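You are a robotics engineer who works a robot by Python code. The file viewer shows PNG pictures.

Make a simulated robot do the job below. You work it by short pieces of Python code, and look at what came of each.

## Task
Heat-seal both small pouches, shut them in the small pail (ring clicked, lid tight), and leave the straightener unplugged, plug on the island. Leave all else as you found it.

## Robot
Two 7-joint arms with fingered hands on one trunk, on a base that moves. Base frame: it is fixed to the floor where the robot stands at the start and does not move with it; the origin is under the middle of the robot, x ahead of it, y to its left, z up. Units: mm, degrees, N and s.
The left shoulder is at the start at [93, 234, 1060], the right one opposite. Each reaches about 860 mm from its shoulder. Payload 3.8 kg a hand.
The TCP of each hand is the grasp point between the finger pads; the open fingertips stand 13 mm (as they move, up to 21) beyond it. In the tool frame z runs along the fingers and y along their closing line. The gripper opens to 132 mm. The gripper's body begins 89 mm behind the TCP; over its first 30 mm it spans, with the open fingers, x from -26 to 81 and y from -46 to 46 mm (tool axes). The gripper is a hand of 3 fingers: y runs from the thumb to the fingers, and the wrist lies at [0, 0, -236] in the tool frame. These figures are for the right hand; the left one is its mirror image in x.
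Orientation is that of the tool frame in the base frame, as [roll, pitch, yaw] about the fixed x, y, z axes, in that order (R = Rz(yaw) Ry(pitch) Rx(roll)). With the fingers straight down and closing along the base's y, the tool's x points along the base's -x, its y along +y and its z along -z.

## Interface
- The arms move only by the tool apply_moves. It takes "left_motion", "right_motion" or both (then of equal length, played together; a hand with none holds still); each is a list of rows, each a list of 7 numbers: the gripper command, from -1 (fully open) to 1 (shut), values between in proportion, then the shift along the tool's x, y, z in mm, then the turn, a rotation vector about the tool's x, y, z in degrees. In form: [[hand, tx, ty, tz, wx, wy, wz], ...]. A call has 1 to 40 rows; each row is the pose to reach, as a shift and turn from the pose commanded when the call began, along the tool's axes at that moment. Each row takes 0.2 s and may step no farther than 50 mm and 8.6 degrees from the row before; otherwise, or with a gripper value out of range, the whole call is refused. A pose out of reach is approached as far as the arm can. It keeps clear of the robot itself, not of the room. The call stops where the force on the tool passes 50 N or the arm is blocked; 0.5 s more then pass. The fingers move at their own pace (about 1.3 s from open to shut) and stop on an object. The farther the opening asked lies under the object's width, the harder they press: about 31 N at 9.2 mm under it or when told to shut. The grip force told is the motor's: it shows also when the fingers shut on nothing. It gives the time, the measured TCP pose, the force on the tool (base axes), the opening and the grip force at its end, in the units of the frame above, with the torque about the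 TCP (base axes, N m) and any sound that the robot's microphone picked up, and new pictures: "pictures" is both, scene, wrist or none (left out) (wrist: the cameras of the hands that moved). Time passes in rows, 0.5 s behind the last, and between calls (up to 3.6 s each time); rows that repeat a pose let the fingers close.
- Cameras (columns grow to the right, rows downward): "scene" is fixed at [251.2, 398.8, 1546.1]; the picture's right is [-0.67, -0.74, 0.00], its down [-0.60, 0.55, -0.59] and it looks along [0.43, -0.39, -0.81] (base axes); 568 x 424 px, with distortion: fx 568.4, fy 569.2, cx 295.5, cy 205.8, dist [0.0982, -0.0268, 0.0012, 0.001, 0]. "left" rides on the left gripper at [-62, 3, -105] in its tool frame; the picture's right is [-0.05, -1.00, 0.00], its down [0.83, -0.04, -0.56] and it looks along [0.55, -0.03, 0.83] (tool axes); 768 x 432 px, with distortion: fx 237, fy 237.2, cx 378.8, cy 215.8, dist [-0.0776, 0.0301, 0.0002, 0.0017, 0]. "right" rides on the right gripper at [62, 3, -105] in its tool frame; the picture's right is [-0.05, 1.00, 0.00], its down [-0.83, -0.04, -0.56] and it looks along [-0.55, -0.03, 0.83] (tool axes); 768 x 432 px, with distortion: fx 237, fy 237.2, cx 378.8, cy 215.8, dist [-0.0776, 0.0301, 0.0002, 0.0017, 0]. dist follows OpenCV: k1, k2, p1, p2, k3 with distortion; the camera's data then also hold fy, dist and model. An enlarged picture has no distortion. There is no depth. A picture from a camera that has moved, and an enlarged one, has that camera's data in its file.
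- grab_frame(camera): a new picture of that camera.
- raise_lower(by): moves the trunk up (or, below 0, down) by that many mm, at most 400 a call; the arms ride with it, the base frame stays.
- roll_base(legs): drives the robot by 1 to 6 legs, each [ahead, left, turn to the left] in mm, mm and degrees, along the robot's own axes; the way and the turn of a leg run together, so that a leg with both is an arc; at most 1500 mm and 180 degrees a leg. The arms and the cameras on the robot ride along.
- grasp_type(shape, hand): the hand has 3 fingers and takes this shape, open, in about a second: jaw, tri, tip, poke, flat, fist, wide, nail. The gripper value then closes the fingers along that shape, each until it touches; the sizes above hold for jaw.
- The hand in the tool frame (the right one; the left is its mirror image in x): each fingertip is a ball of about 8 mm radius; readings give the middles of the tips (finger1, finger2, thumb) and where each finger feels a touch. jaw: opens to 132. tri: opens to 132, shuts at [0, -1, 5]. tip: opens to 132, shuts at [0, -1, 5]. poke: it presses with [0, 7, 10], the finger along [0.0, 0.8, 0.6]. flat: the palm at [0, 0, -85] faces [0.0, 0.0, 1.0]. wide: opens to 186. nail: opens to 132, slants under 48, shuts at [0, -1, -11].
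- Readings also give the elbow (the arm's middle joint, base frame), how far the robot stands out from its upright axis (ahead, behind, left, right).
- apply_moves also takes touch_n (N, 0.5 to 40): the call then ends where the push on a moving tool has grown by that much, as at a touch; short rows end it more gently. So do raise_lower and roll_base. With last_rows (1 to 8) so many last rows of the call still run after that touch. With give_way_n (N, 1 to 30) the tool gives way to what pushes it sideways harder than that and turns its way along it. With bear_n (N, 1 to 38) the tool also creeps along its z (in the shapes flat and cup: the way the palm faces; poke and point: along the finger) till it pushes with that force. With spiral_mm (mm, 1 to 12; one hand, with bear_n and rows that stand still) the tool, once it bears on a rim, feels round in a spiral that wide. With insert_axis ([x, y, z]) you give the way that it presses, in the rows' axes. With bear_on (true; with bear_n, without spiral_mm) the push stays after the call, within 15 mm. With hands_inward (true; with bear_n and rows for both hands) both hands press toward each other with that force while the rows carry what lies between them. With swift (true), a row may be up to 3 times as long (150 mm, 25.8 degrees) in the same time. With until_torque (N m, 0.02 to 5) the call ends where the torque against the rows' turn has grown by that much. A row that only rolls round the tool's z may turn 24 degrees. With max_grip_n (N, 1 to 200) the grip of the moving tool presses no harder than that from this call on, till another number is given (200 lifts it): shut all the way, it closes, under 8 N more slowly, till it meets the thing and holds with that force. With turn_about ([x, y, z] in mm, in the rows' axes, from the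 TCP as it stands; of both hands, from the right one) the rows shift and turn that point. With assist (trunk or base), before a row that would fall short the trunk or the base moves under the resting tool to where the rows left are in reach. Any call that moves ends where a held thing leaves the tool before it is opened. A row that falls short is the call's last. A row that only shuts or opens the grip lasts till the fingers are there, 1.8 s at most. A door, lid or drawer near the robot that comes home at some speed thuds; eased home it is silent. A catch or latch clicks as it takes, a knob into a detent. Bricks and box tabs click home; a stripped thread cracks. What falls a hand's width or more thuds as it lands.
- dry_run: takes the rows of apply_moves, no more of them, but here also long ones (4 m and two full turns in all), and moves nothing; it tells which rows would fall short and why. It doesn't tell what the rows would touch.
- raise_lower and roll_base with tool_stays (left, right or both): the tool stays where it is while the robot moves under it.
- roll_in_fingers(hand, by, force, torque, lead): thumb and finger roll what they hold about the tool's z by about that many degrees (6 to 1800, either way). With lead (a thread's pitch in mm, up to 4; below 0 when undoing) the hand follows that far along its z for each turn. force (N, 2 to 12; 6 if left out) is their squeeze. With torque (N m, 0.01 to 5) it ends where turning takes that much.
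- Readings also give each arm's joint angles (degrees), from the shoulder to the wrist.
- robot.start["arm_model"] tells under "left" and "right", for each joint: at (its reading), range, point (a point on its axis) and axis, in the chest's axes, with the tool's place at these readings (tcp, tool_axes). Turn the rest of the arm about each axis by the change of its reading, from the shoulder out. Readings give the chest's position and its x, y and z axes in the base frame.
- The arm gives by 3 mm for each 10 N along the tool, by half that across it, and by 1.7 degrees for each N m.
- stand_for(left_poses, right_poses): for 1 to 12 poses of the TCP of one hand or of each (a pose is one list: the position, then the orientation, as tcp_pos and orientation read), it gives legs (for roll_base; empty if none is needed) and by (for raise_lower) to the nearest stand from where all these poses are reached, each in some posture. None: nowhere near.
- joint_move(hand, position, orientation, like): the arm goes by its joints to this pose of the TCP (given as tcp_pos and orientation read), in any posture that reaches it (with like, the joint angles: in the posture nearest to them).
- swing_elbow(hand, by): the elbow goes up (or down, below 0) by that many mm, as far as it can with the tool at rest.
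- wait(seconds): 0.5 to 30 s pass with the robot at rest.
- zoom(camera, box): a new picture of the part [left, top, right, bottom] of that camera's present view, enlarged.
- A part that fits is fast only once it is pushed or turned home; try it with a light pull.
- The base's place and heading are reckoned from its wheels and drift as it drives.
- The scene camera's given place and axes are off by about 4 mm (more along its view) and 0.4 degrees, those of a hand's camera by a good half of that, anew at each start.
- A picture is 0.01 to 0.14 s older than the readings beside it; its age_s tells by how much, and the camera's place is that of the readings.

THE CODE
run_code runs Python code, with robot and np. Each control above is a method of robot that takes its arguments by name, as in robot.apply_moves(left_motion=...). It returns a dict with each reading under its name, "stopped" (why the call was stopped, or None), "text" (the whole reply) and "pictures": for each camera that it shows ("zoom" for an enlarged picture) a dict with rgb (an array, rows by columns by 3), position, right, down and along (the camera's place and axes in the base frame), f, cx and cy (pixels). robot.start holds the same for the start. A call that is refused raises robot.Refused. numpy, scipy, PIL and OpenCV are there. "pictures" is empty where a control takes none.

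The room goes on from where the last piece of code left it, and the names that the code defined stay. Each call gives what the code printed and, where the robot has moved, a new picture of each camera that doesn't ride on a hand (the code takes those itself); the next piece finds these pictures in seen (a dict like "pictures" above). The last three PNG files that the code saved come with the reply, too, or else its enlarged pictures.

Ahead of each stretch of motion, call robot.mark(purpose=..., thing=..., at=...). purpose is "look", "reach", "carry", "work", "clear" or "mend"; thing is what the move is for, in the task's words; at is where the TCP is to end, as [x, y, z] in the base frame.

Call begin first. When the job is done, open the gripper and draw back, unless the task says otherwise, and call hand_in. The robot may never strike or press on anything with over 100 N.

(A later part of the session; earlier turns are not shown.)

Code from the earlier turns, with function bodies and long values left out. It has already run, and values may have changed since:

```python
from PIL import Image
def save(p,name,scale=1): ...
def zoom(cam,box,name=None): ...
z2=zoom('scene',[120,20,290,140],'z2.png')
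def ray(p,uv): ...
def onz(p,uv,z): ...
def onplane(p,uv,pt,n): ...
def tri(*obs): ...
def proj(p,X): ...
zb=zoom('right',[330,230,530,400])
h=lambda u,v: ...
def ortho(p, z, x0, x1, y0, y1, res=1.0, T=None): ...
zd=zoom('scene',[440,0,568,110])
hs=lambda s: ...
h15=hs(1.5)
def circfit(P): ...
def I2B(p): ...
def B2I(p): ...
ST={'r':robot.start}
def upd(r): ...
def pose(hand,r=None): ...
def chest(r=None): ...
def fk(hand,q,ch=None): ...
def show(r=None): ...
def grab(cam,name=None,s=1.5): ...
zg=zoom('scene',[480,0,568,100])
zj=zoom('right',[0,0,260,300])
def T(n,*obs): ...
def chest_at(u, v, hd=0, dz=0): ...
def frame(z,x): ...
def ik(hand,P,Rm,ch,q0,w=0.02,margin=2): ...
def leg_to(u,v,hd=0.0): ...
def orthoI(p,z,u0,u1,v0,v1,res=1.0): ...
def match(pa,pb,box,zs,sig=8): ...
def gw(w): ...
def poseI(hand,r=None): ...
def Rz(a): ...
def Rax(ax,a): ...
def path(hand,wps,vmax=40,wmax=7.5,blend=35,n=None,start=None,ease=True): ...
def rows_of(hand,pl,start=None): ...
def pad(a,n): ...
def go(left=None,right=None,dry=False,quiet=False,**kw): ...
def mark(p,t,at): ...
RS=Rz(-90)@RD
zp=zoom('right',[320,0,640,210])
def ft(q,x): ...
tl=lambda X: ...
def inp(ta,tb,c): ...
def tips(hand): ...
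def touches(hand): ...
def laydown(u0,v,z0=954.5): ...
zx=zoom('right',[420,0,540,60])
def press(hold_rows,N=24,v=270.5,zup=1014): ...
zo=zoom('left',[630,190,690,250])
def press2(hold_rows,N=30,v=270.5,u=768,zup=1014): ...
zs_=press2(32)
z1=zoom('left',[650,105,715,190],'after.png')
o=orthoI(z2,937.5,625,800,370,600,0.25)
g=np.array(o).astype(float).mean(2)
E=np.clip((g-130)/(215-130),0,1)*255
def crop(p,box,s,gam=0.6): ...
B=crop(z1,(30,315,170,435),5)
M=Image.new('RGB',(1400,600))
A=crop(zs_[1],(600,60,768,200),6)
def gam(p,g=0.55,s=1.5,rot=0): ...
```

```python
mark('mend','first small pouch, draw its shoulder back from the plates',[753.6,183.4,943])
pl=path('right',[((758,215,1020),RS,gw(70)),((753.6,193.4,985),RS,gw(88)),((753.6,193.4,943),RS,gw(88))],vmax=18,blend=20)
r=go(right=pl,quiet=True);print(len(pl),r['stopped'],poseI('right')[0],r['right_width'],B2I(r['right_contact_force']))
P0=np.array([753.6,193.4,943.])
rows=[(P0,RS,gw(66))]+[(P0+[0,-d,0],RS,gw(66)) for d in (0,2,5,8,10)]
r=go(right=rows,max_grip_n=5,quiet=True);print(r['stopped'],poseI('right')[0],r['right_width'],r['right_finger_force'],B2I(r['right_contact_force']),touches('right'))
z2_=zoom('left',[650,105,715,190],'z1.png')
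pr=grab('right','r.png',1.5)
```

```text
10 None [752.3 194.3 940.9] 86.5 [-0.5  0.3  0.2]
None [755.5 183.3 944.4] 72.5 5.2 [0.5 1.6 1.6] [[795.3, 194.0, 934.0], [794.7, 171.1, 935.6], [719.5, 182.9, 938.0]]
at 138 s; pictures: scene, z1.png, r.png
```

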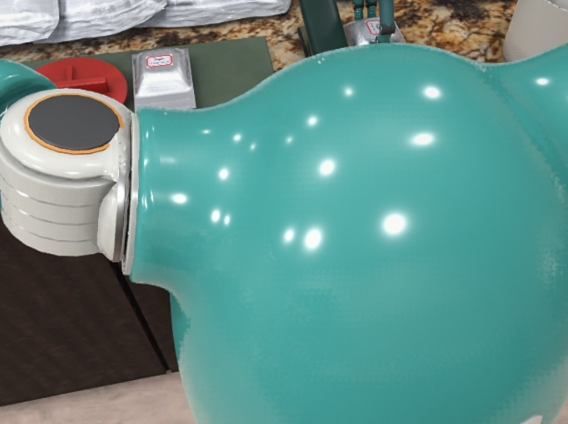

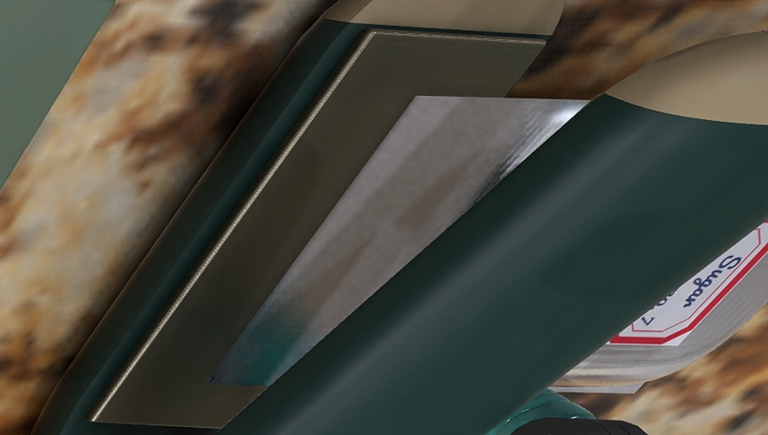

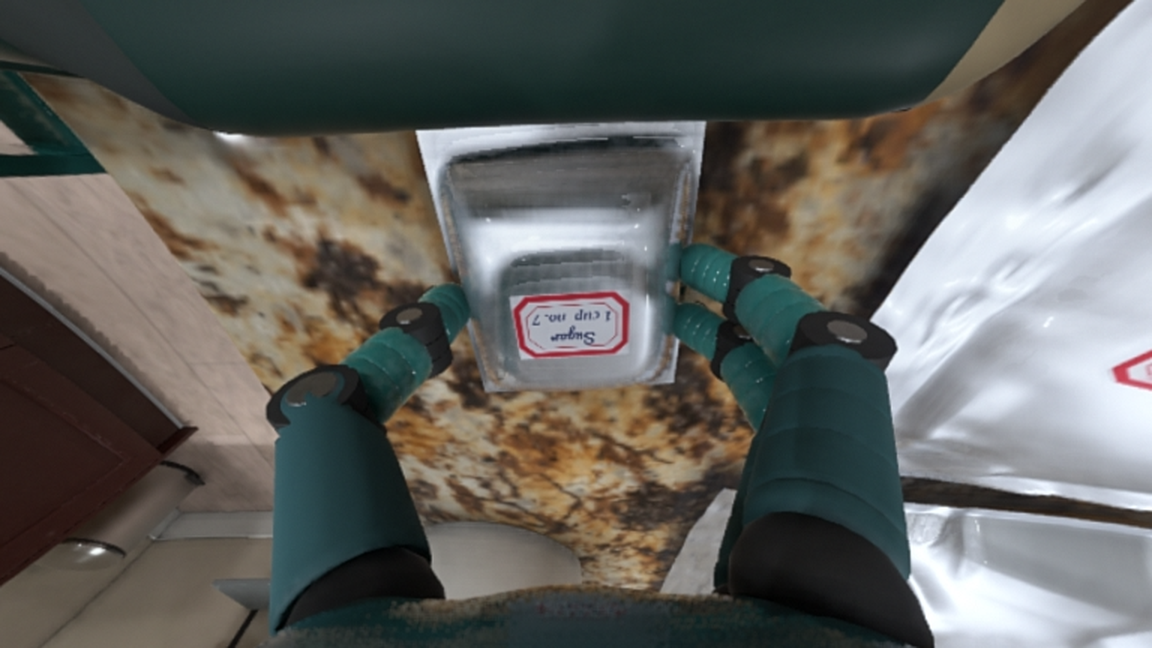

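```python
for nm,uv in dict(far=(415,96),near=(208,383),plR=(506,97),plL=(372,33)).items(): print(nm,B2I(onz(z2_,uv,929.5)))
mark('work','straightener, to heat-seal the first small pouch',[768,270.5,962])
P,_=poseI('right')
pl=[(P,RS,gw(84))]+path('right',[((754,186,990),RS,gw(80)),((758,215,1024),RS,gw(40)),((763,270.5,1018),RS,1.0)],vmax=20,blend=20,start=(P,RS))
pl=[(p,R_,max(min(g,1),-1)) for p,R_,g in pl]
pl[1]=(pl[1][0],RS,gw(84));pl[2]=(pl[2][0],RS,gw(84))
r=go(right=pl,max_grip_n=30,quiet=True);print(len(pl),r['stopped'],poseI('right')[0],r['right_width'])
zs2=press2(14)
z1b=zoom('left',[650,105,715,190],'after.png')
A=crop(zs_[0],(290,0,430,120),5);B=crop(zs2[0],(290,0,430,120),5)
M=Image.new('RGB',(1400,600));M.paste(A,(0,0));M.paste(B,(700,0));M.save('z1.png')
```

```text
far [797.9 268.9 929.5]
near [711.1 265.5 929.5]
plR [799.  243.4 929.5]
plL [812.7 293.5 929.5]
10 None [ 762.6  271.2 1018. ] 0.0
142.9 None [766.5 270.  966.1] [0.3 0.2 2.1]
145.9 None [768.6 270.6 959.8] [ 1.1 -2.5 29.4] [[768.  282.9 959.2]
 [768.2 258.2 959.2]
 [772.1 270.1 960.3]]
time_s: 145.9
left_tcp_pos: [1031.8, 198.5, 1163.5]
left_orientation: [-180.0, 0.1, 149.1]
left_contact_force: [0.2, -0.5, 0.7]
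left_mean force: [0.03, 0.2, -0.02]
left_torque: [0.01, -0.01, 0.03]
left_width: 132.2
left_finger_force: 0.0
left_shape: jaw
left_fingertips: [[-11.9, 74.1, 5.4], [11.7, 73.6, 4.8], [-0.3, -75.4, 4.2]]
left_joint angles: [92.1, 70.0, -52.6, 75.7, -84.5, 115.0, -60.9]
left_elbow: [874.6, 412.8, 1268.7]
right_tcp_pos: [798.0, -164.6, 959.8]
right_orientation: [179.3, -0.1, 59.2]
right_contact_force: [-0.3, -2.7, 29.4]
right_mean force: [0.32, -2.16, 25.05]
right_torque: [0.03, 0.0, 0.01]
right_width: 0.0
right_finger_force: 29.8
right_shape: jaw
right_fingertips: [[12.3, -0.5, 0.6], [-12.4, -0.4, 0.6], [-0.5, 3.5, -0.5]]
right_touch: [-, -, [1.2, 3.1, 2.4]]
right_joint angles: [84.4, 39.6, -65.1, 89.2, 85.2, -94.0, 65.6]
right_elbow: [533.5, -310.7, 1175.6]
right joints allow a turn about the tool's z of: [110.0, -230.0]
trunk travel left (down, up): [-483.0, -1.0]
robot x, y, heading: [427.1, 149.1, -31.4]
stands out: [580.0, 280.0, 529.0, 403.0]
chest position: [409.1, 159.1, 1184.8]
chest axes: [[0.8522, -0.5114, -0.111], [0.5145, 0.8575, -0.0001], [0.0952, -0.0571, 0.9938]]
t 148.1 stopped: None
left I [ 783.7  703.3 1165.4] x [-1.0, -0.0, -0.0] y [-0.0, 1.0, -0.0] z [0.0, 0.0, -1.0] F [-0.4  0.3  0.2] T [-0.01, 0.02, 0.02] w 132.2 g 0.1 q [92.2, 70.1, -52.5, 75.9, -84.5, 115.1, -60.9] elb [ 535.2  808.6 1271.3]
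right I [ 762.7  268.7 1011. ] x [0.0, 1.0, -0.0] y [1.0, -0.0, -0.01] z [-0.01, -0.0, -1.0] F [-0.   0.8 -0.4] T [-0.01, 0.01, 0.01] w 0.0 g 30.6 q [88.6, 40.7, -61.9, 89.7, 89.9, -99.5, 67.2] elb [ 623.6   11.3 1199.9]
base [289. 348.] -0.3 trunk [-483.0, -1.0]
   right joints allow a turn about the tool's z of : [100.0, -230.0]
at 148 s; pictures: scene, after.png, z1.png
```

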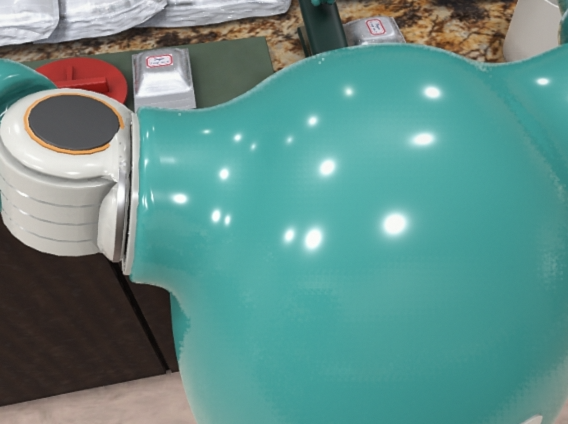

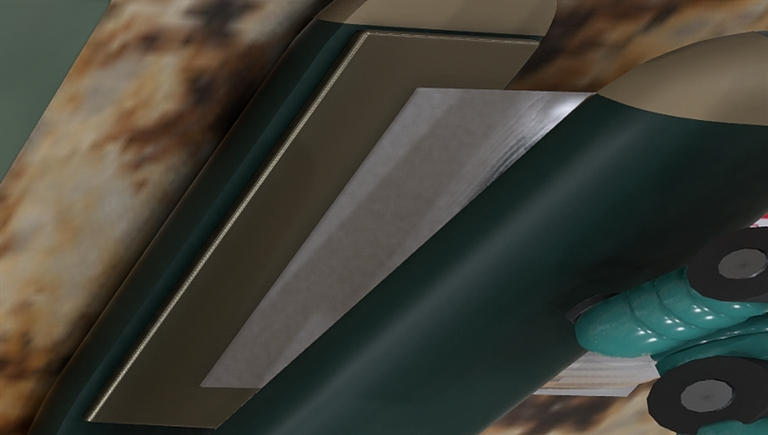

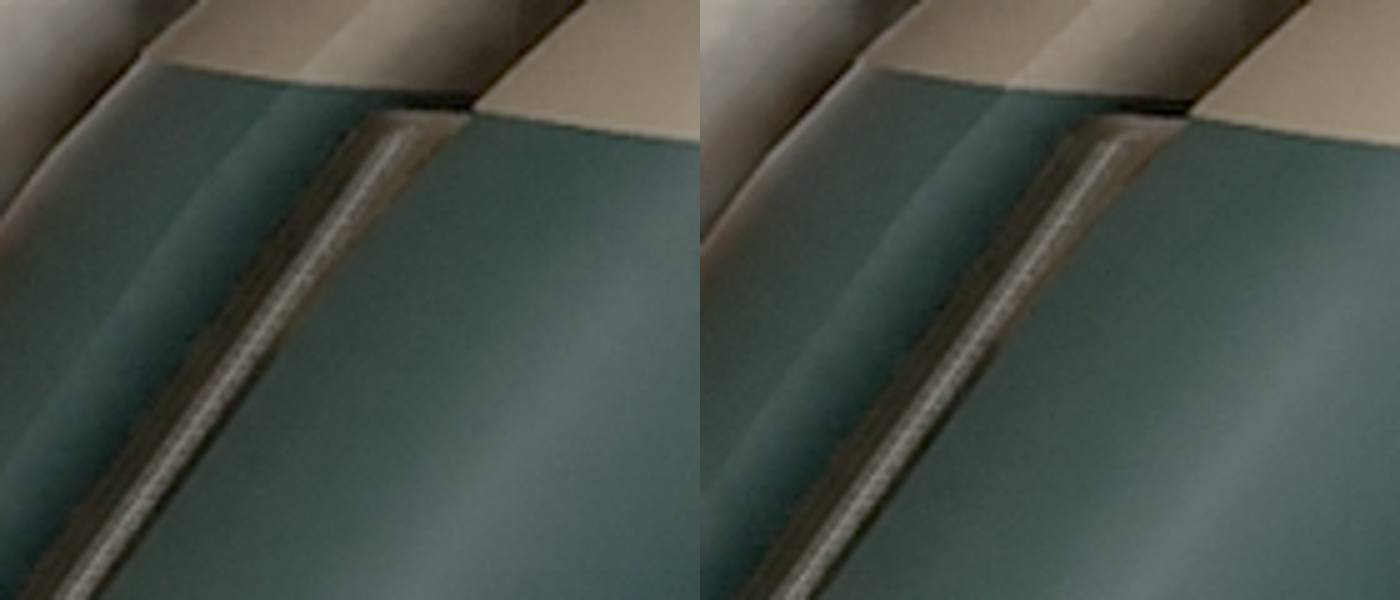

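```python
fa=B2I(onz(z1b,(416,88),929.5));ne=B2I(onz(z1b,(201,386),929.5));print(fa,ne,B2I(onz(z1b,(507,89),929.5)),B2I(onz(z1b,(366,33),929.5)),B2I(onz(z1b,(88,420),929.5)))
mid=(fa+ne)/2;yaw=np.degrees(np.arctan2(fa[1]-ne[1],fa[0]-ne[0]));print(mid,yaw)
Pg=np.array([mid[0]+84*np.sin(np.radians(yaw))-0.5,mid[1]-84,943]);print(Pg)
mark('mend','first small pouch, slide its whole flap between the plates',[754,199.5,943])
Ry_=Rz(yaw)@RS
pl=path('right',[((759,210,1020),RS,gw(70)),((Pg[0],Pg[1],985),Ry_,gw(88)),(Pg+[0,0,1],Ry_,gw(88))],vmax=18,blend=20)
r=go(right=pl,quiet=True);print(len(pl),r['stopped'],poseI('right')[0],r['right_width'],B2I(r['right_contact_force']))
Pe=np.array([754,199.5,943.])
rows=[(Pg,Ry_,gw(66))]+[(Pg+(Pe-Pg)*a,Rz(yaw*(1-a)+0.5*a)@RS,gw(66)) for a in (0,.12,.35,.6,.8,.93,1)]
r=go(right=rows,max_grip_n=6,quiet=True);print(r['stopped'],poseI('right')[0],r['right_width'],r['right_finger_force'],B2I(r['right_contact_force']),touches('right'))
z2_=zoom('left',[650,105,715,190],'z1.png')
```

```text
[802.  270.7 929.5] [712.1 267.4 929.5] [803.1 245.3 929.5] [814.7 295.4 929.5] [698.5 295.8 929.5]
[757.1 269.  929.5] 2.092118774175172
[759.6 185.  943. ]
10 None [759.6 186.2 944.8] 86.7 [-0.7  0.3 -0.5]
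None [753.2 198.8 944.7] 69.9 5.7 [ 0.1 -0.9  1.7] [[788.3, 210.3, 935.2], [786.7, 187.1, 936.0], [713.6, 198.6, 937.1]]
at 153 s; pictures: scene, z1.png
```

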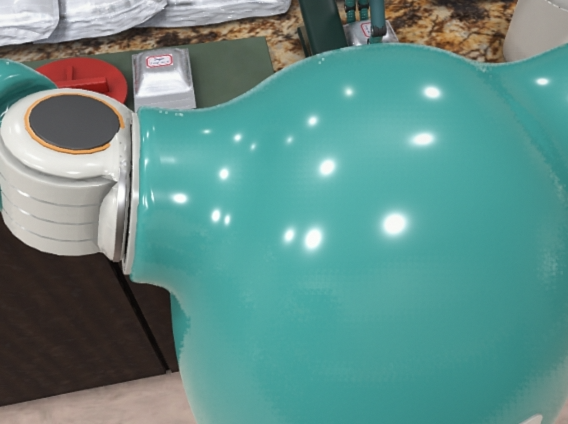

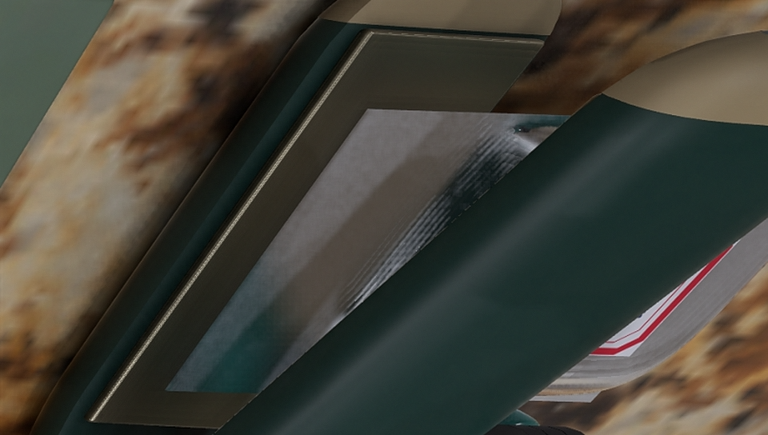

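```python
for nm,uv in dict(far=(368,109),near=(166,390),plR=(493,111),plL=(371,32),plN=(92,420)).items(): print(nm,B2I(onz(z2_,uv,929.5)))
o=orthoI(z2_,929.5,690,820,215,300,0.2);Image.fromarray(np.array(o).astype(np.uint8)).save('z1.png')
```

```text
far [794.2 279.9 929.5]
near [708.7 278.1 929.5]
plR [795.5 244.6 929.5]
plL [813.2 294.4 929.5]
plN [697.2 294.9 929.5]
at 153 s; pictures: z1.png
```

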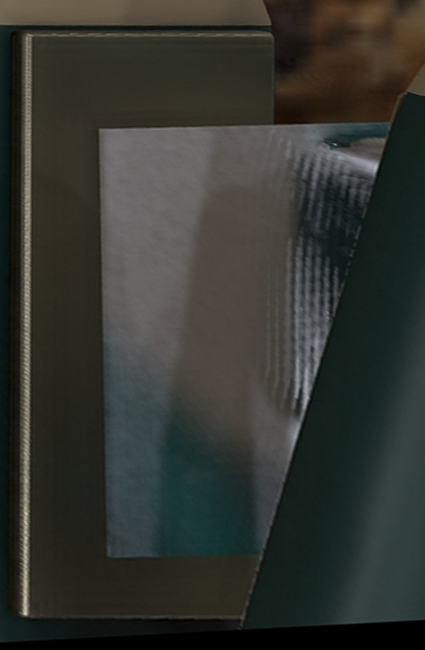

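```python
P,Rm=poseI('right');P=np.array([753.5,P[1],943.5])
r=go(right=[(P+[0,d,0],RS,gw(66)) for d in (2,4)],quiet=True);print(r['stopped'],poseI('right')[0],r['right_width'],B2I(r['right_contact_force']))
mark('work','straightener, to heat-seal the first small pouch',[768,270.5,962])
P,_=poseI('right')
pl=[(P,RS,gw(84))]+path('right',[((754,P[1]+1,995),RS,gw(84)),((758,222,1026),RS,gw(40)),((763,270.5,1018),RS,1.0)],vmax=20,blend=20,start=(P,RS))
pl[1]=(pl[1][0],RS,gw(84));pl[2]=(pl[2][0],RS,gw(84));pl[3]=(pl[3][0],RS,gw(84))
r=go(right=pl,max_grip_n=30,quiet=True);print(len(pl),r['stopped'],poseI('right')[0],r['right_width'])
z3_=zoom('left',[650,105,715,190],'z1.png')
o=orthoI(z3_,929.5,690,820,215,300,0.2);Image.fromarray(np.array(o).astype(np.uint8)).save('z2.png')
```

```text
None [753.1 201.6 945.2] 68.5 [-0.3 -1.9  4.7]
10 None [ 763.1  271.3 1017.3] 0.1
at 158 s; pictures: scene, z1.png, z2.png
```

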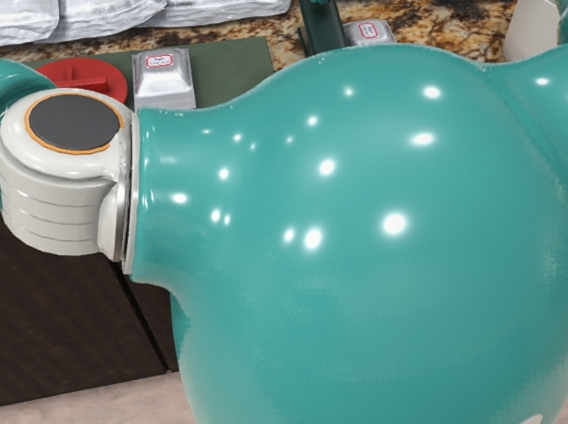

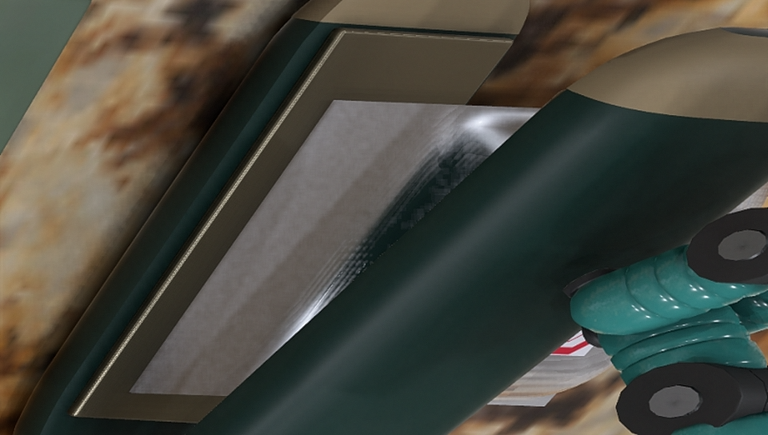

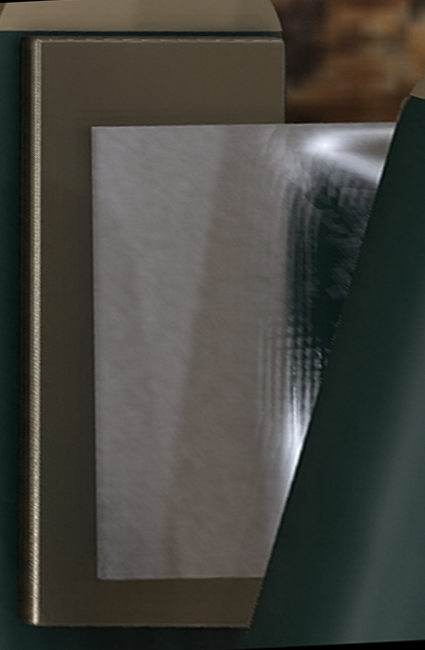

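```python
def press3(hold_rows,N=30,v=270.5,u=768,zup=1014):
    pl=path('right',[((u-2,v,985),RS,None),((u,v,965),RS,None)],vmax=12,blend=5)
    r=go(right=pl,quiet=True);print(r['time_s'],r['stopped'],poseI('right')[0],B2I(r['right_contact_force']))
    P,Rm=poseI('right')
    r=go(right=[(P,Rm,1.0)]*hold_rows,bear_n=N,quiet=True);print(r['time_s'],r['stopped'],poseI('right')[0],B2I(r['right_contact_force']),[k for k in r if 'sound' in k])
    zs_=[zoom('left',[650,105,715,190])]
    pl=path('right',[((767,v,995),RS,None),((763,v,zup+14),RS,None)],vmax=16,blend=5)
    r=go(right=pl)
    return zs_
zs3=press3(40)
z1c=zoom('left',[650,105,715,190],'after.png')
A=crop(zs_[0],(290,0,430,120),5);B=crop(zs3[0],(290,0,430,120),5)
M=Image.new('RGB',(1400,600));M.paste(A,(0,0));M.paste(B,(700,0));M.save('z1.png')
```

```text
159.7 None [769.6 270.8 965.1] [ 1.3 -0.8  2.8]
167.9 None [771.1 270.7 960.2] [ 0.9 -2.3 30.4] []
t 170.2 stopped: None
left I [ 782.3  702.8 1170.8] x [-1.0, -0.0, -0.01] y [-0.0, 1.0, -0.0] z [0.01, -0.0, -1.0] F [-0.9  0.1 -0.3] T [0.01, -0.01, -0.01] w 132.2 g 0.0 q [93.0, 70.7, -52.0, 76.4, -84.2, 115.5, -60.5] elb [ 531.9  808.3 1273.1]
right I [ 761.4  271.  1012.5] x [0.0, 1.0, -0.0] y [1.0, -0.0, -0.01] z [-0.01, -0.0, -1.0] F [ 0.  -0.4 -0.2] T [0.02, -0.01, -0.02] w 0.1 g 29.8 q [88.3, 40.5, -60.7, 90.0, 89.3, -100.4, 67.6] elb [ 623.7   10.5 1194.7]
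base [289. 348.] -0.3 trunk [-482.0, -1.0]
   right joints allow a turn about the tool's z of : [100.0, -240.0]
at 170 s; pictures: scene, after.png, z1.png
```

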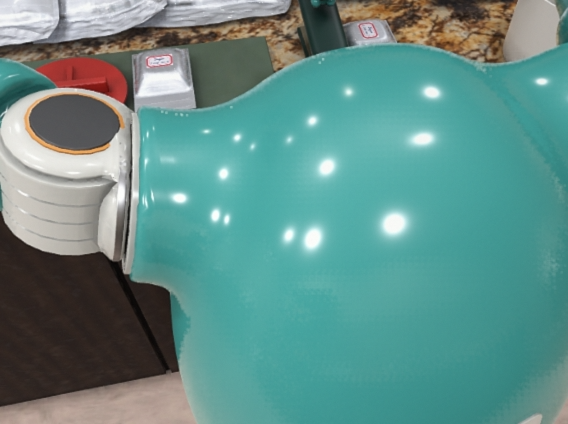

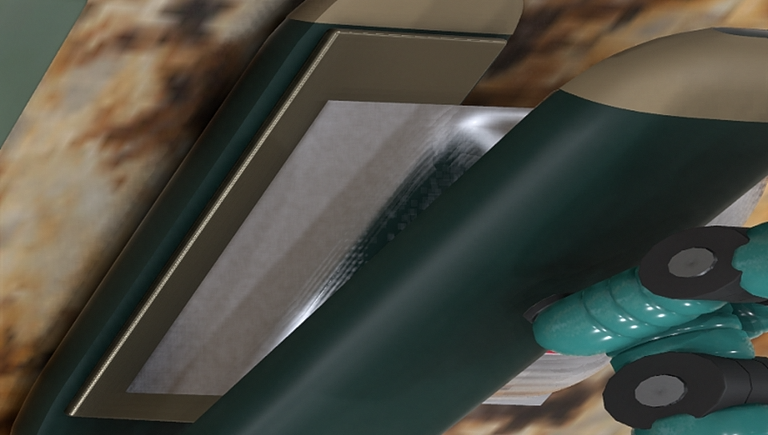

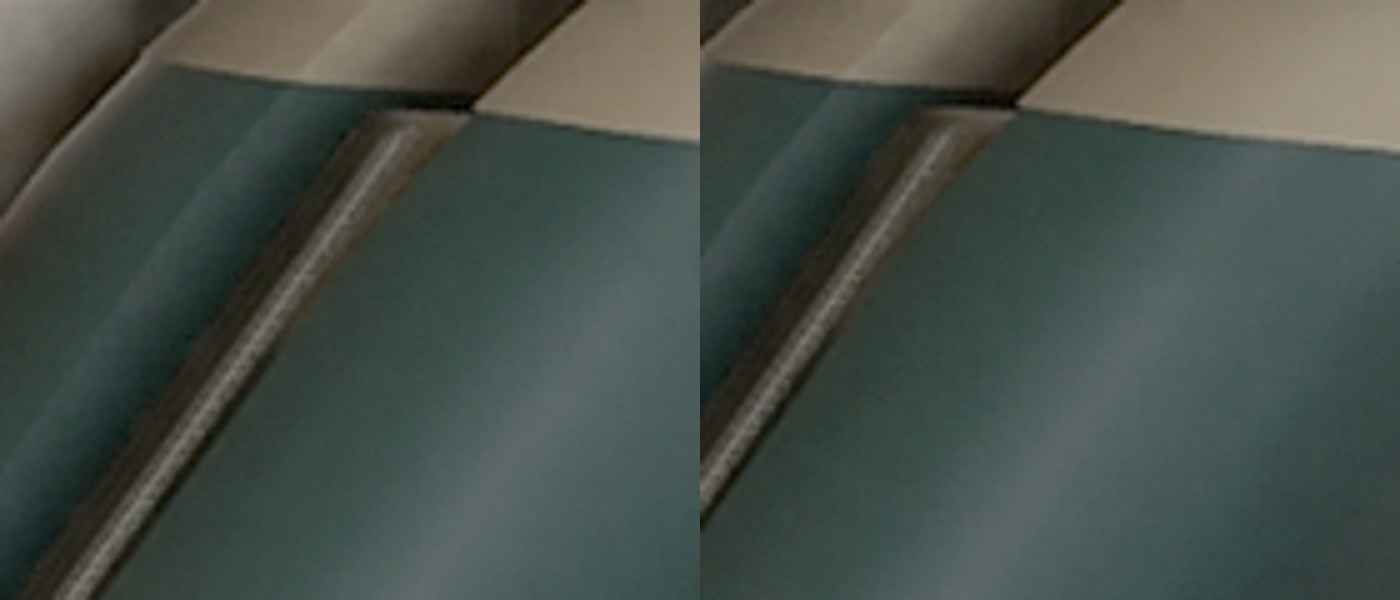

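```python
mark('carry','first small pouch, out of the straightener',[751,140,943])
Pg=np.array([750.5,197,943.])
pl=path('right',[((757,215,1020),RS,gw(70)),((Pg[0],Pg[1],985),RS,gw(88)),(Pg+[0,0,1],RS,gw(88))],vmax=18,blend=20)
r=go(right=pl,quiet=True);print(len(pl),r['stopped'],poseI('right')[0],r['right_width'],B2I(r['right_contact_force']))
rows=[(Pg,RS,gw(66))]+[(Pg+[0,-d,0],RS,gw(66)) for d in (0,4,12,24,37,48,55,58)]
r=go(right=rows,max_grip_n=5,quiet=True);print(r['stopped'],poseI('right')[0],r['right_width'],r['right_finger_force'],B2I(r['right_contact_force']),touches('right'))
pr=grab('right','r.png',1.5)
zf7=zoom('right',[250,5,510,150],'z1.png')
zl7=zoom('left',[680,110,768,200],'z2.png')
```

```text
10 None [750.7 196.8 944.1] 85.5 [-0.  -0.1  0.1]
None [750.  140.  943.5] 70.5 4.6 [-0.2  0.6  3.2] [[786.2, 150.1, 935.1], [786.9, 128.5, 933.4], [710.8, 139.9, 936.7]]
at 175 s; pictures: scene, r.png, z1.png, z2.png
```

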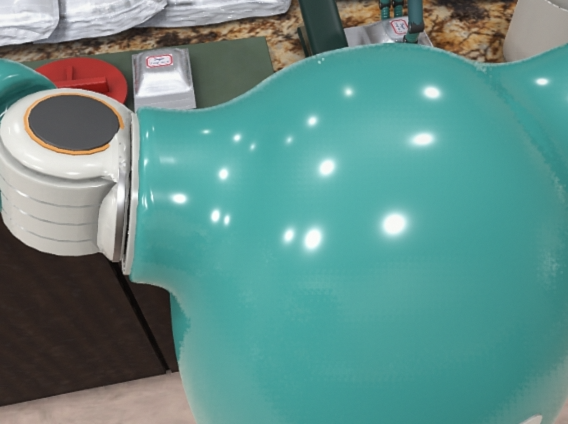

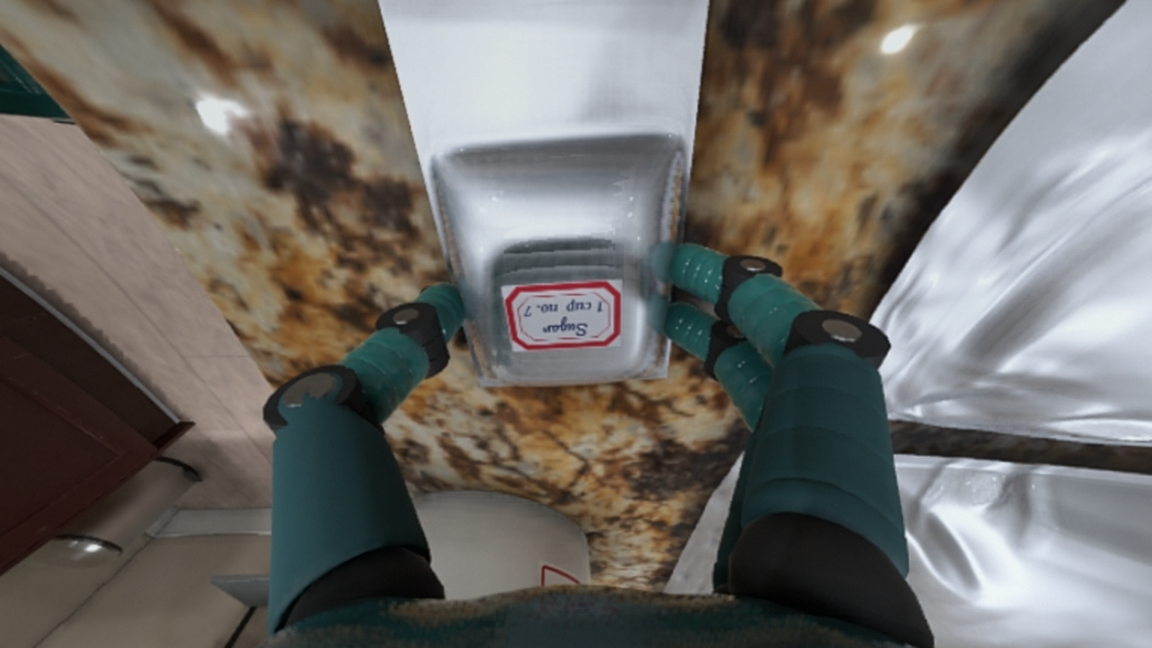

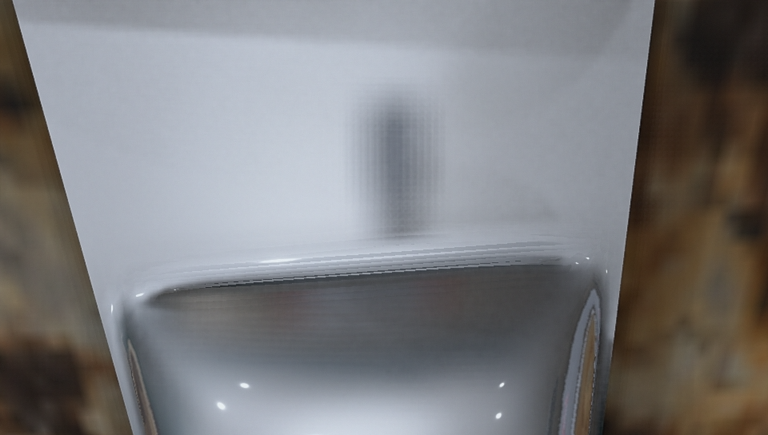

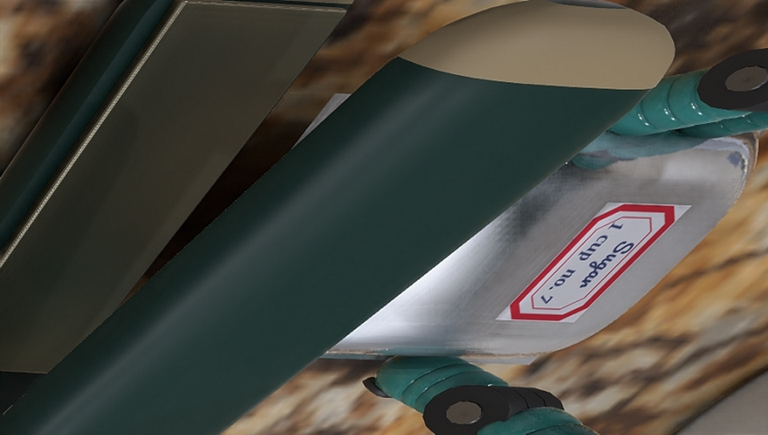

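```python
for nm,uv in dict(backN=(481,386),backF=(668,378),sideN=(380,5),sideF=(709,5)).items(): print(nm,B2I(onz(pr,h15(*uv),929)))
zp1=zoom('right',[255,305,415,405],'z1.png')
ps=grab('scene','s.png',2)
save(zj,'z2.png')
print(B2I(zj['position']),B2I(zg['position']),B2I(zd['position']))
```

```text
backN [705.5  89.8 929. ]
backF [791.3  90.3 929. ]
sideN [703.6 224.9 929. ]
sideF [789.6 220.  929. ]
[ 490.3  127.  1178.9] [   9.5  471.2 1546.1] [   9.5  471.2 1546.1]
at 175 s; pictures: z1.png, s.png, z2.png
```

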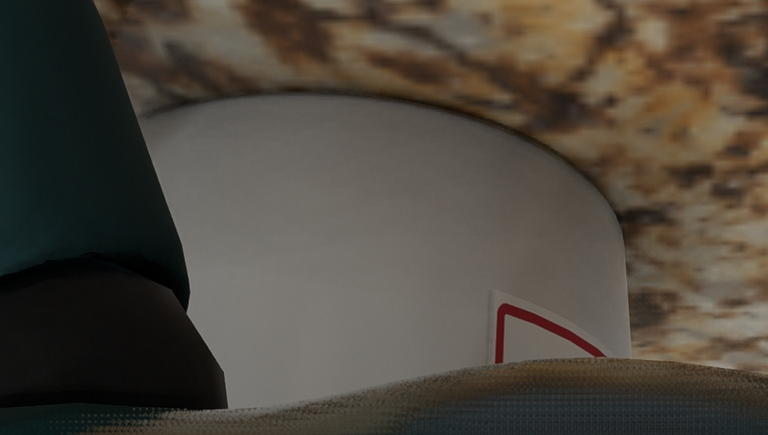

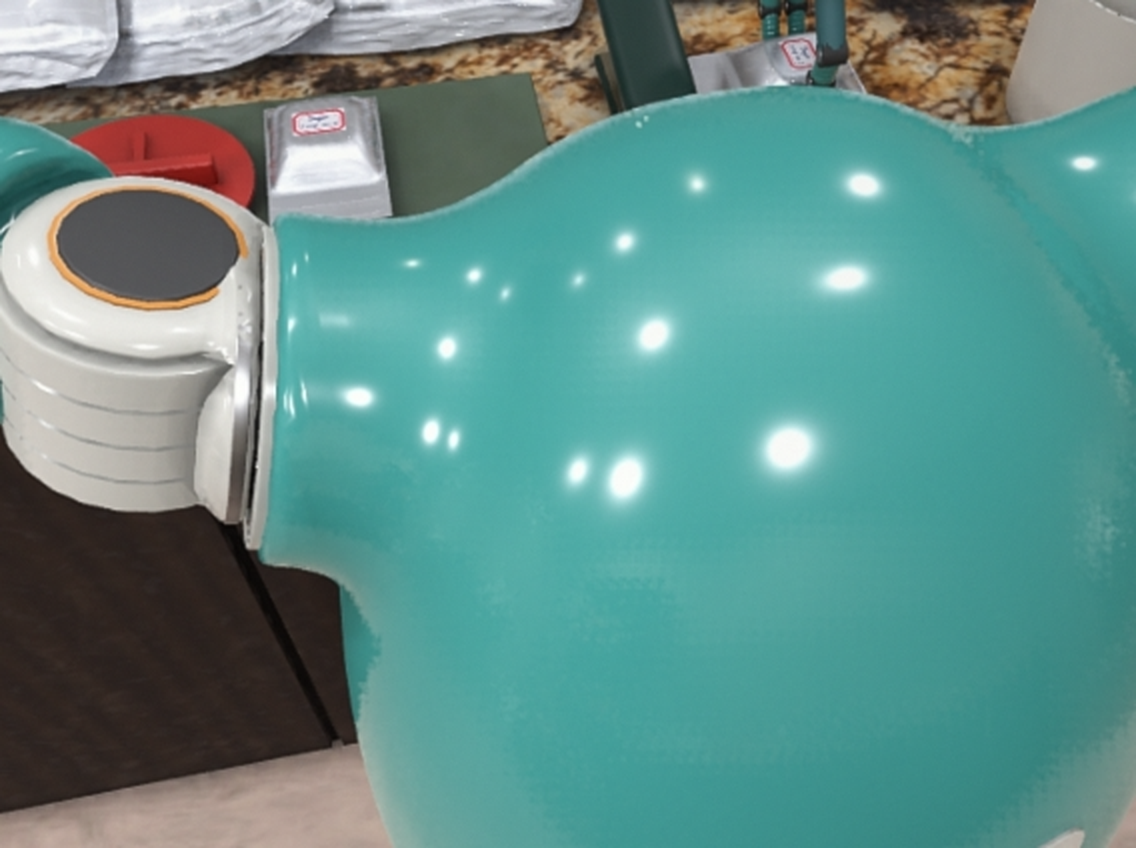

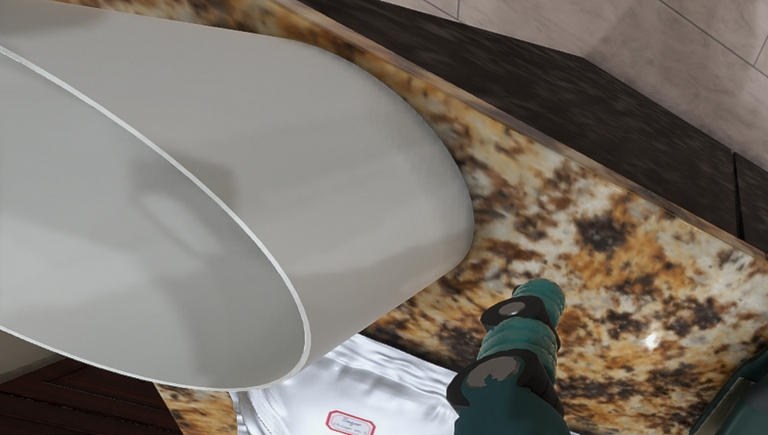

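```python
zsc=zoom('scene',[335,5,435,60],'z1.png')
pts=[(142,117),(200,102),(260,94),(320,93),(380,98),(440,109),(500,128),(550,152),(590,182),(615,212)]
Pp=[B2I(onz(zp1,uv,911.5)) for uv in pts];print(circfit(Pp))
```

```text
(array([ 666. , -110.6]), np.float64(85.60055203658092), array([ 0.2, -0.2, -0.1, -0. ,  0. ,  0.2,  0.1, -0. , -0.2,  0.1]))
at 175 s; pictures: z1.png
```

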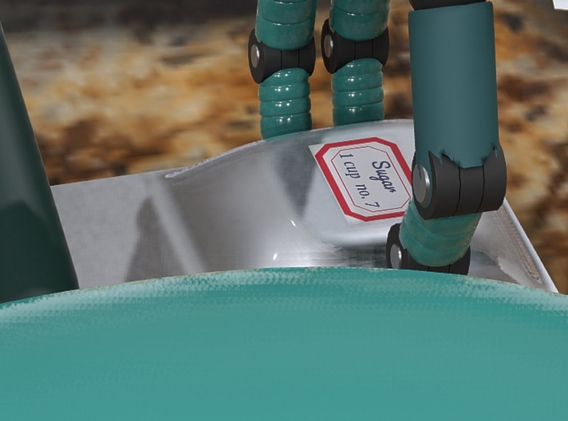

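```python
mark('reach','first small pouch',[748,138,932])
v7=138.;u7=748.
rows=[((u7,139.5,943),RS,gw(90)),((u7,139,941),RS,gw(98)),((u7,v7,936),RS,gw(98)),((u7,v7,931.5),RS,gw(96))]
rows=[(np.array(p,float),R_,g) for p,R_,g in rows]
rows+=[(np.array([u7,v7,931.5]),RS,gw(w)) for w in (86,76,66,60)]
r=go(right=rows,max_grip_n=18,quiet=True);print(r['stopped'],poseI('right')[0],r['right_width'],r['right_finger_force'],B2I(r['right_contact_force']),touches('right'))
pr=grab('right','r.png',1.5)
zl7=zoom('left',[680,110,768,200],'z2.png')
```

```text
None [748.  136.6 931.6] 40.6 3.3 [ 1.4 -1.2  0.3] [[768.1, 147.7, 931.2], [767.6, 124.0, 930.8], [727.0, 136.2, 928.8]]
at 178 s; pictures: scene, r.png, z2.png
```

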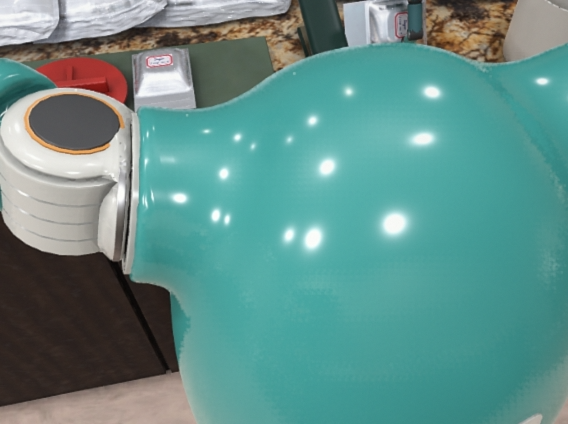

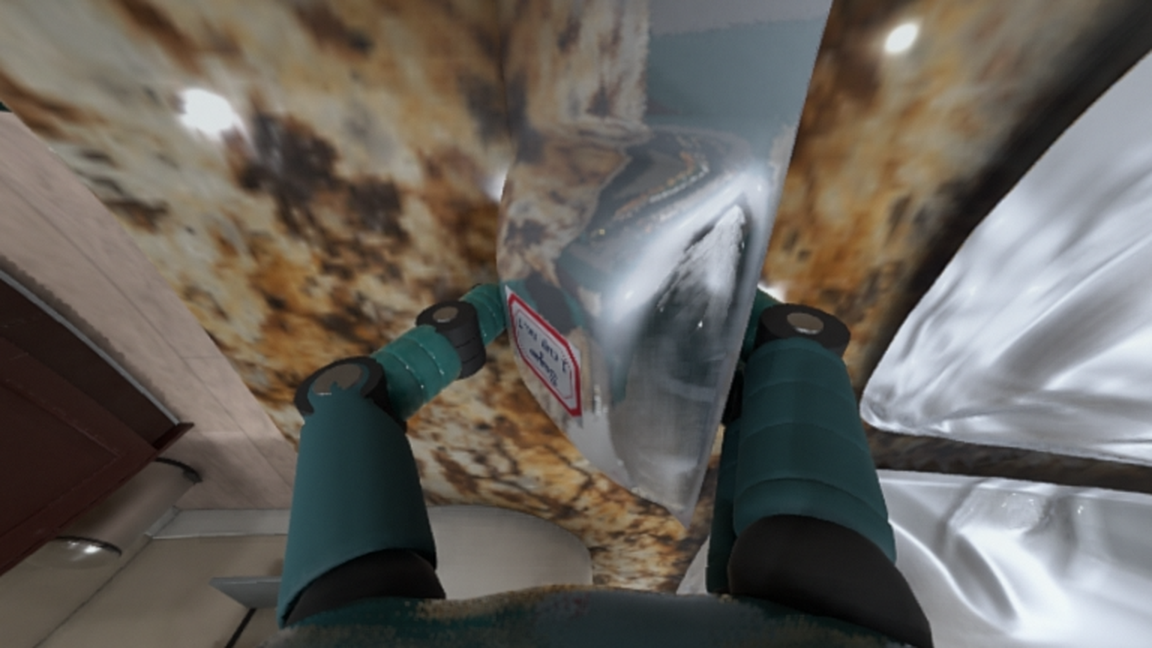

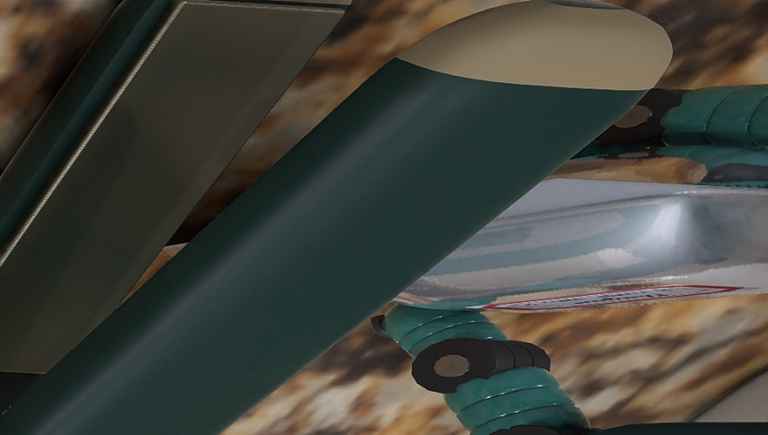

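```python
zsc=zoom('scene',[335,0,430,55],'z1.png')
print(tips('right'),ST['r']['right_fingertips'])
```

```text
[[774.5 148.4 927.2]
 [773.1 124.5 927.3]
 [720.1 136.3 928.2]] [[11.9, 26.4, 4.3], [-12.0, 25.1, 4.2], [-0.4, -27.9, 3.5]]
at 178 s; pictures: z1.png
```

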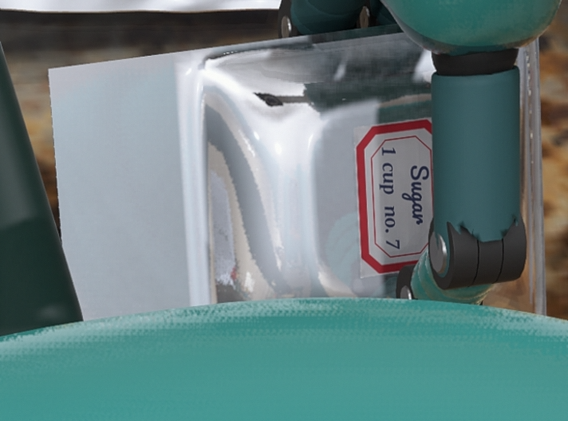

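```python
b1=B2I(onz(pr,h15(504,10),911));b2=B2I(onz(pr,h15(506,130),911));print(b1,b2)
for zt_ in (975,980,985,990,995):
    t1=B2I(onz(pr,h15(830,5),zt_));t2=B2I(onz(pr,h15(686,523),zt_));print(zt_,t1,t2,np.hypot(t1[0]-b1[0],zt_-911))
T('backtop',(pr,h15(686,523)),(zsc,(538,40)))
print(B2I(onplane(zsc,(49,69),I2B([772,0,0]),I2B([1,0,0]))))
```

```text
[735.8 220.9 911. ] [732.2 191.2 911. ]
975 [787.9 208.4 975. ] [786.6  75.3 975. ] 82.5188547420893
980 [785.  207.8 980. ] [783.8  85.6 980. ] 84.76803037517048
985 [782.2 207.1 985. ] [781.1  95.8 985. ] 87.33908653084801
990 [779.3 206.4 990. ] [778.3 106.  990. ] 90.20450418364591
995 [776.5 205.7 995. ] [775.6 116.2 995. ] 93.33717689436065
backtop [778.5 100.2 984. ] [3.3 3.3]
[772.  241.3 994.6]
at 178 s; pictures: none, as the robot has not moved
```

```python
mark('reach','first small pouch',[736,149,954.5])
seq=[(745,138,932.5,48),(740.5,141,937,57),(738,145,945,60),(736.5,148,952,60),(736,149,954.5,56),(736,149,954.5,44),(736,149,954.5,32),(736,149,954.5,24),(736,149,954.5,24)]
r=go(right=[(np.array(s[:3],float),RS,gw(s[3])) for s in seq],max_grip_n=20,quiet=True);print(r['stopped'],poseI('right')[0],r['right_width'],r['right_finger_force'],B2I(r['right_contact_force']),touches('right'))
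pr=grab('right','r.png',1.5)
zsc=zoom('scene',[320,0,440,60],'z1.png')
```

```text
None [736.2 149.5 954.1] 36.4 19.5 [0.6 0.  1.3] [[757.5, 161.8, 952.5], [757.3, 137.6, 952.6], [721.2, 149.3, 949.7]]
at 181 s; pictures: scene, r.png, z1.png
```

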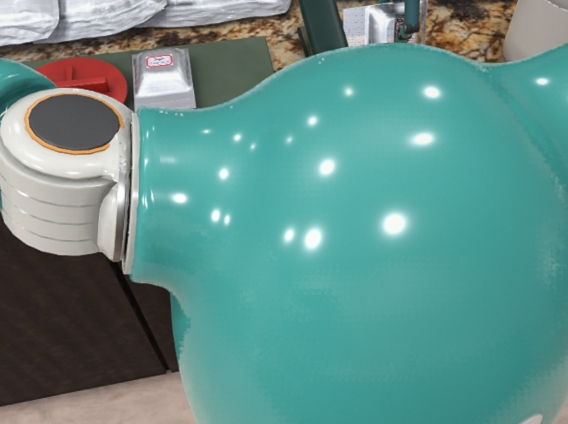

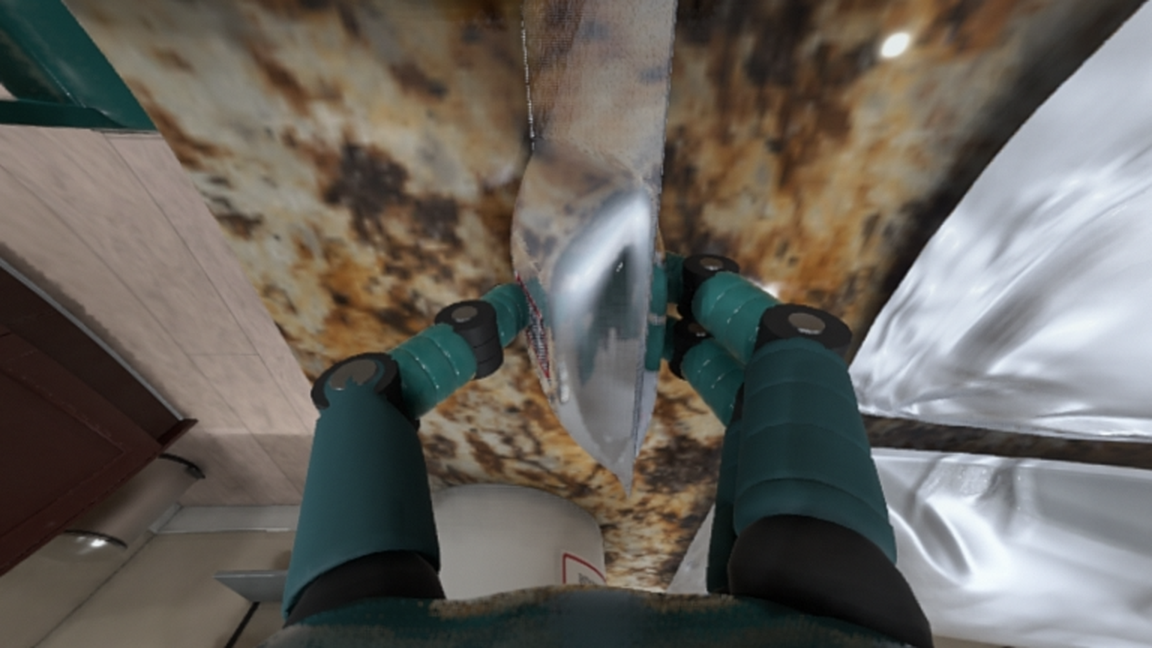

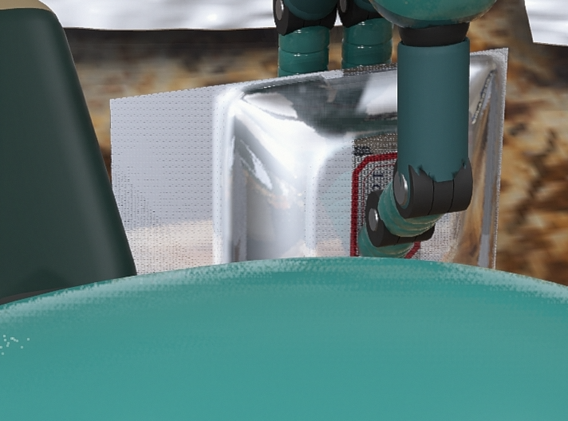

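```python
mark('carry','first small pouch, into the small pail',[660,-130,958])
pl=path('right',[((735,138,968),RS,None),((718,100,1095),RS,None),((680,-40,1125),RS,None)],vmax=30,blend=40)
r=go(right=pl)
pr=grab('right','r.png',1.5);RP1=pr
```

```text
t 184.8 stopped: None
left I [ 781.5  703.3 1169.4] x [-1.0, -0.0, -0.01] y [-0.0, 1.0, -0.0] z [0.01, -0.0, -1.0] F [ 0.3  0.1 -0.6] T [-0.02, -0.01, 0.0] w 132.2 g 0.1 q [92.9, 70.6, -52.0, 76.3, -84.2, 115.5, -60.5] elb [ 530.1  809.4 1273.2]
right I [ 680.7  -39.2 1123.7] x [0.0, 1.0, 0.0] y [1.0, -0.0, -0.0] z [-0.0, 0.0, -1.0] F [-0.5  1.4 -1.6] T [0.02, 0.04, -0.03] w 34.4 g 20.0 q [80.5, 91.6, -49.8, 103.6, 107.1, -105.9, 35.7] elb [ 433.3 -183.5 1271.3]
base [289. 348.] -0.3 trunk [-482.0, -1.0]
   right_touch : [[11.2, 20.8, 2.5], [-11.6, 18.0, 3.4], [-0.7, -14.5, 4.3]]
   right joints allow a turn about the tool's z of : [130.0, -210.0]
at 185 s; pictures: scene, r.png
```

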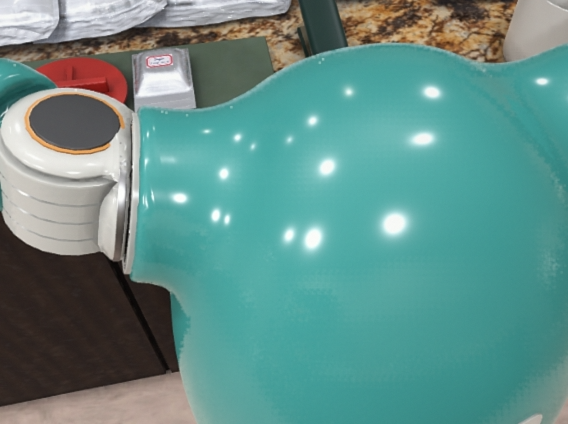

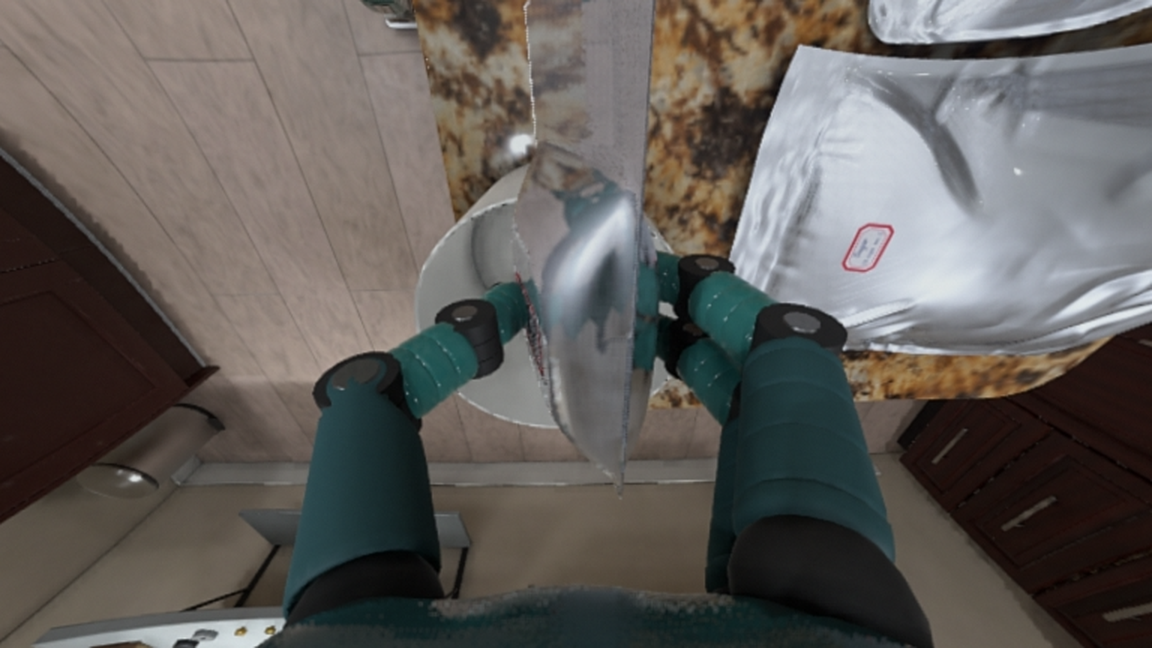

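```python
zrim=zoom('right',[265,100,470,295],'z1.png');print(np.array(zrim['rgb']).shape)
save(zrim,'z1.png',2)
```

```text
(435, 768, 3)
at 185 s; pictures: z1.png
```

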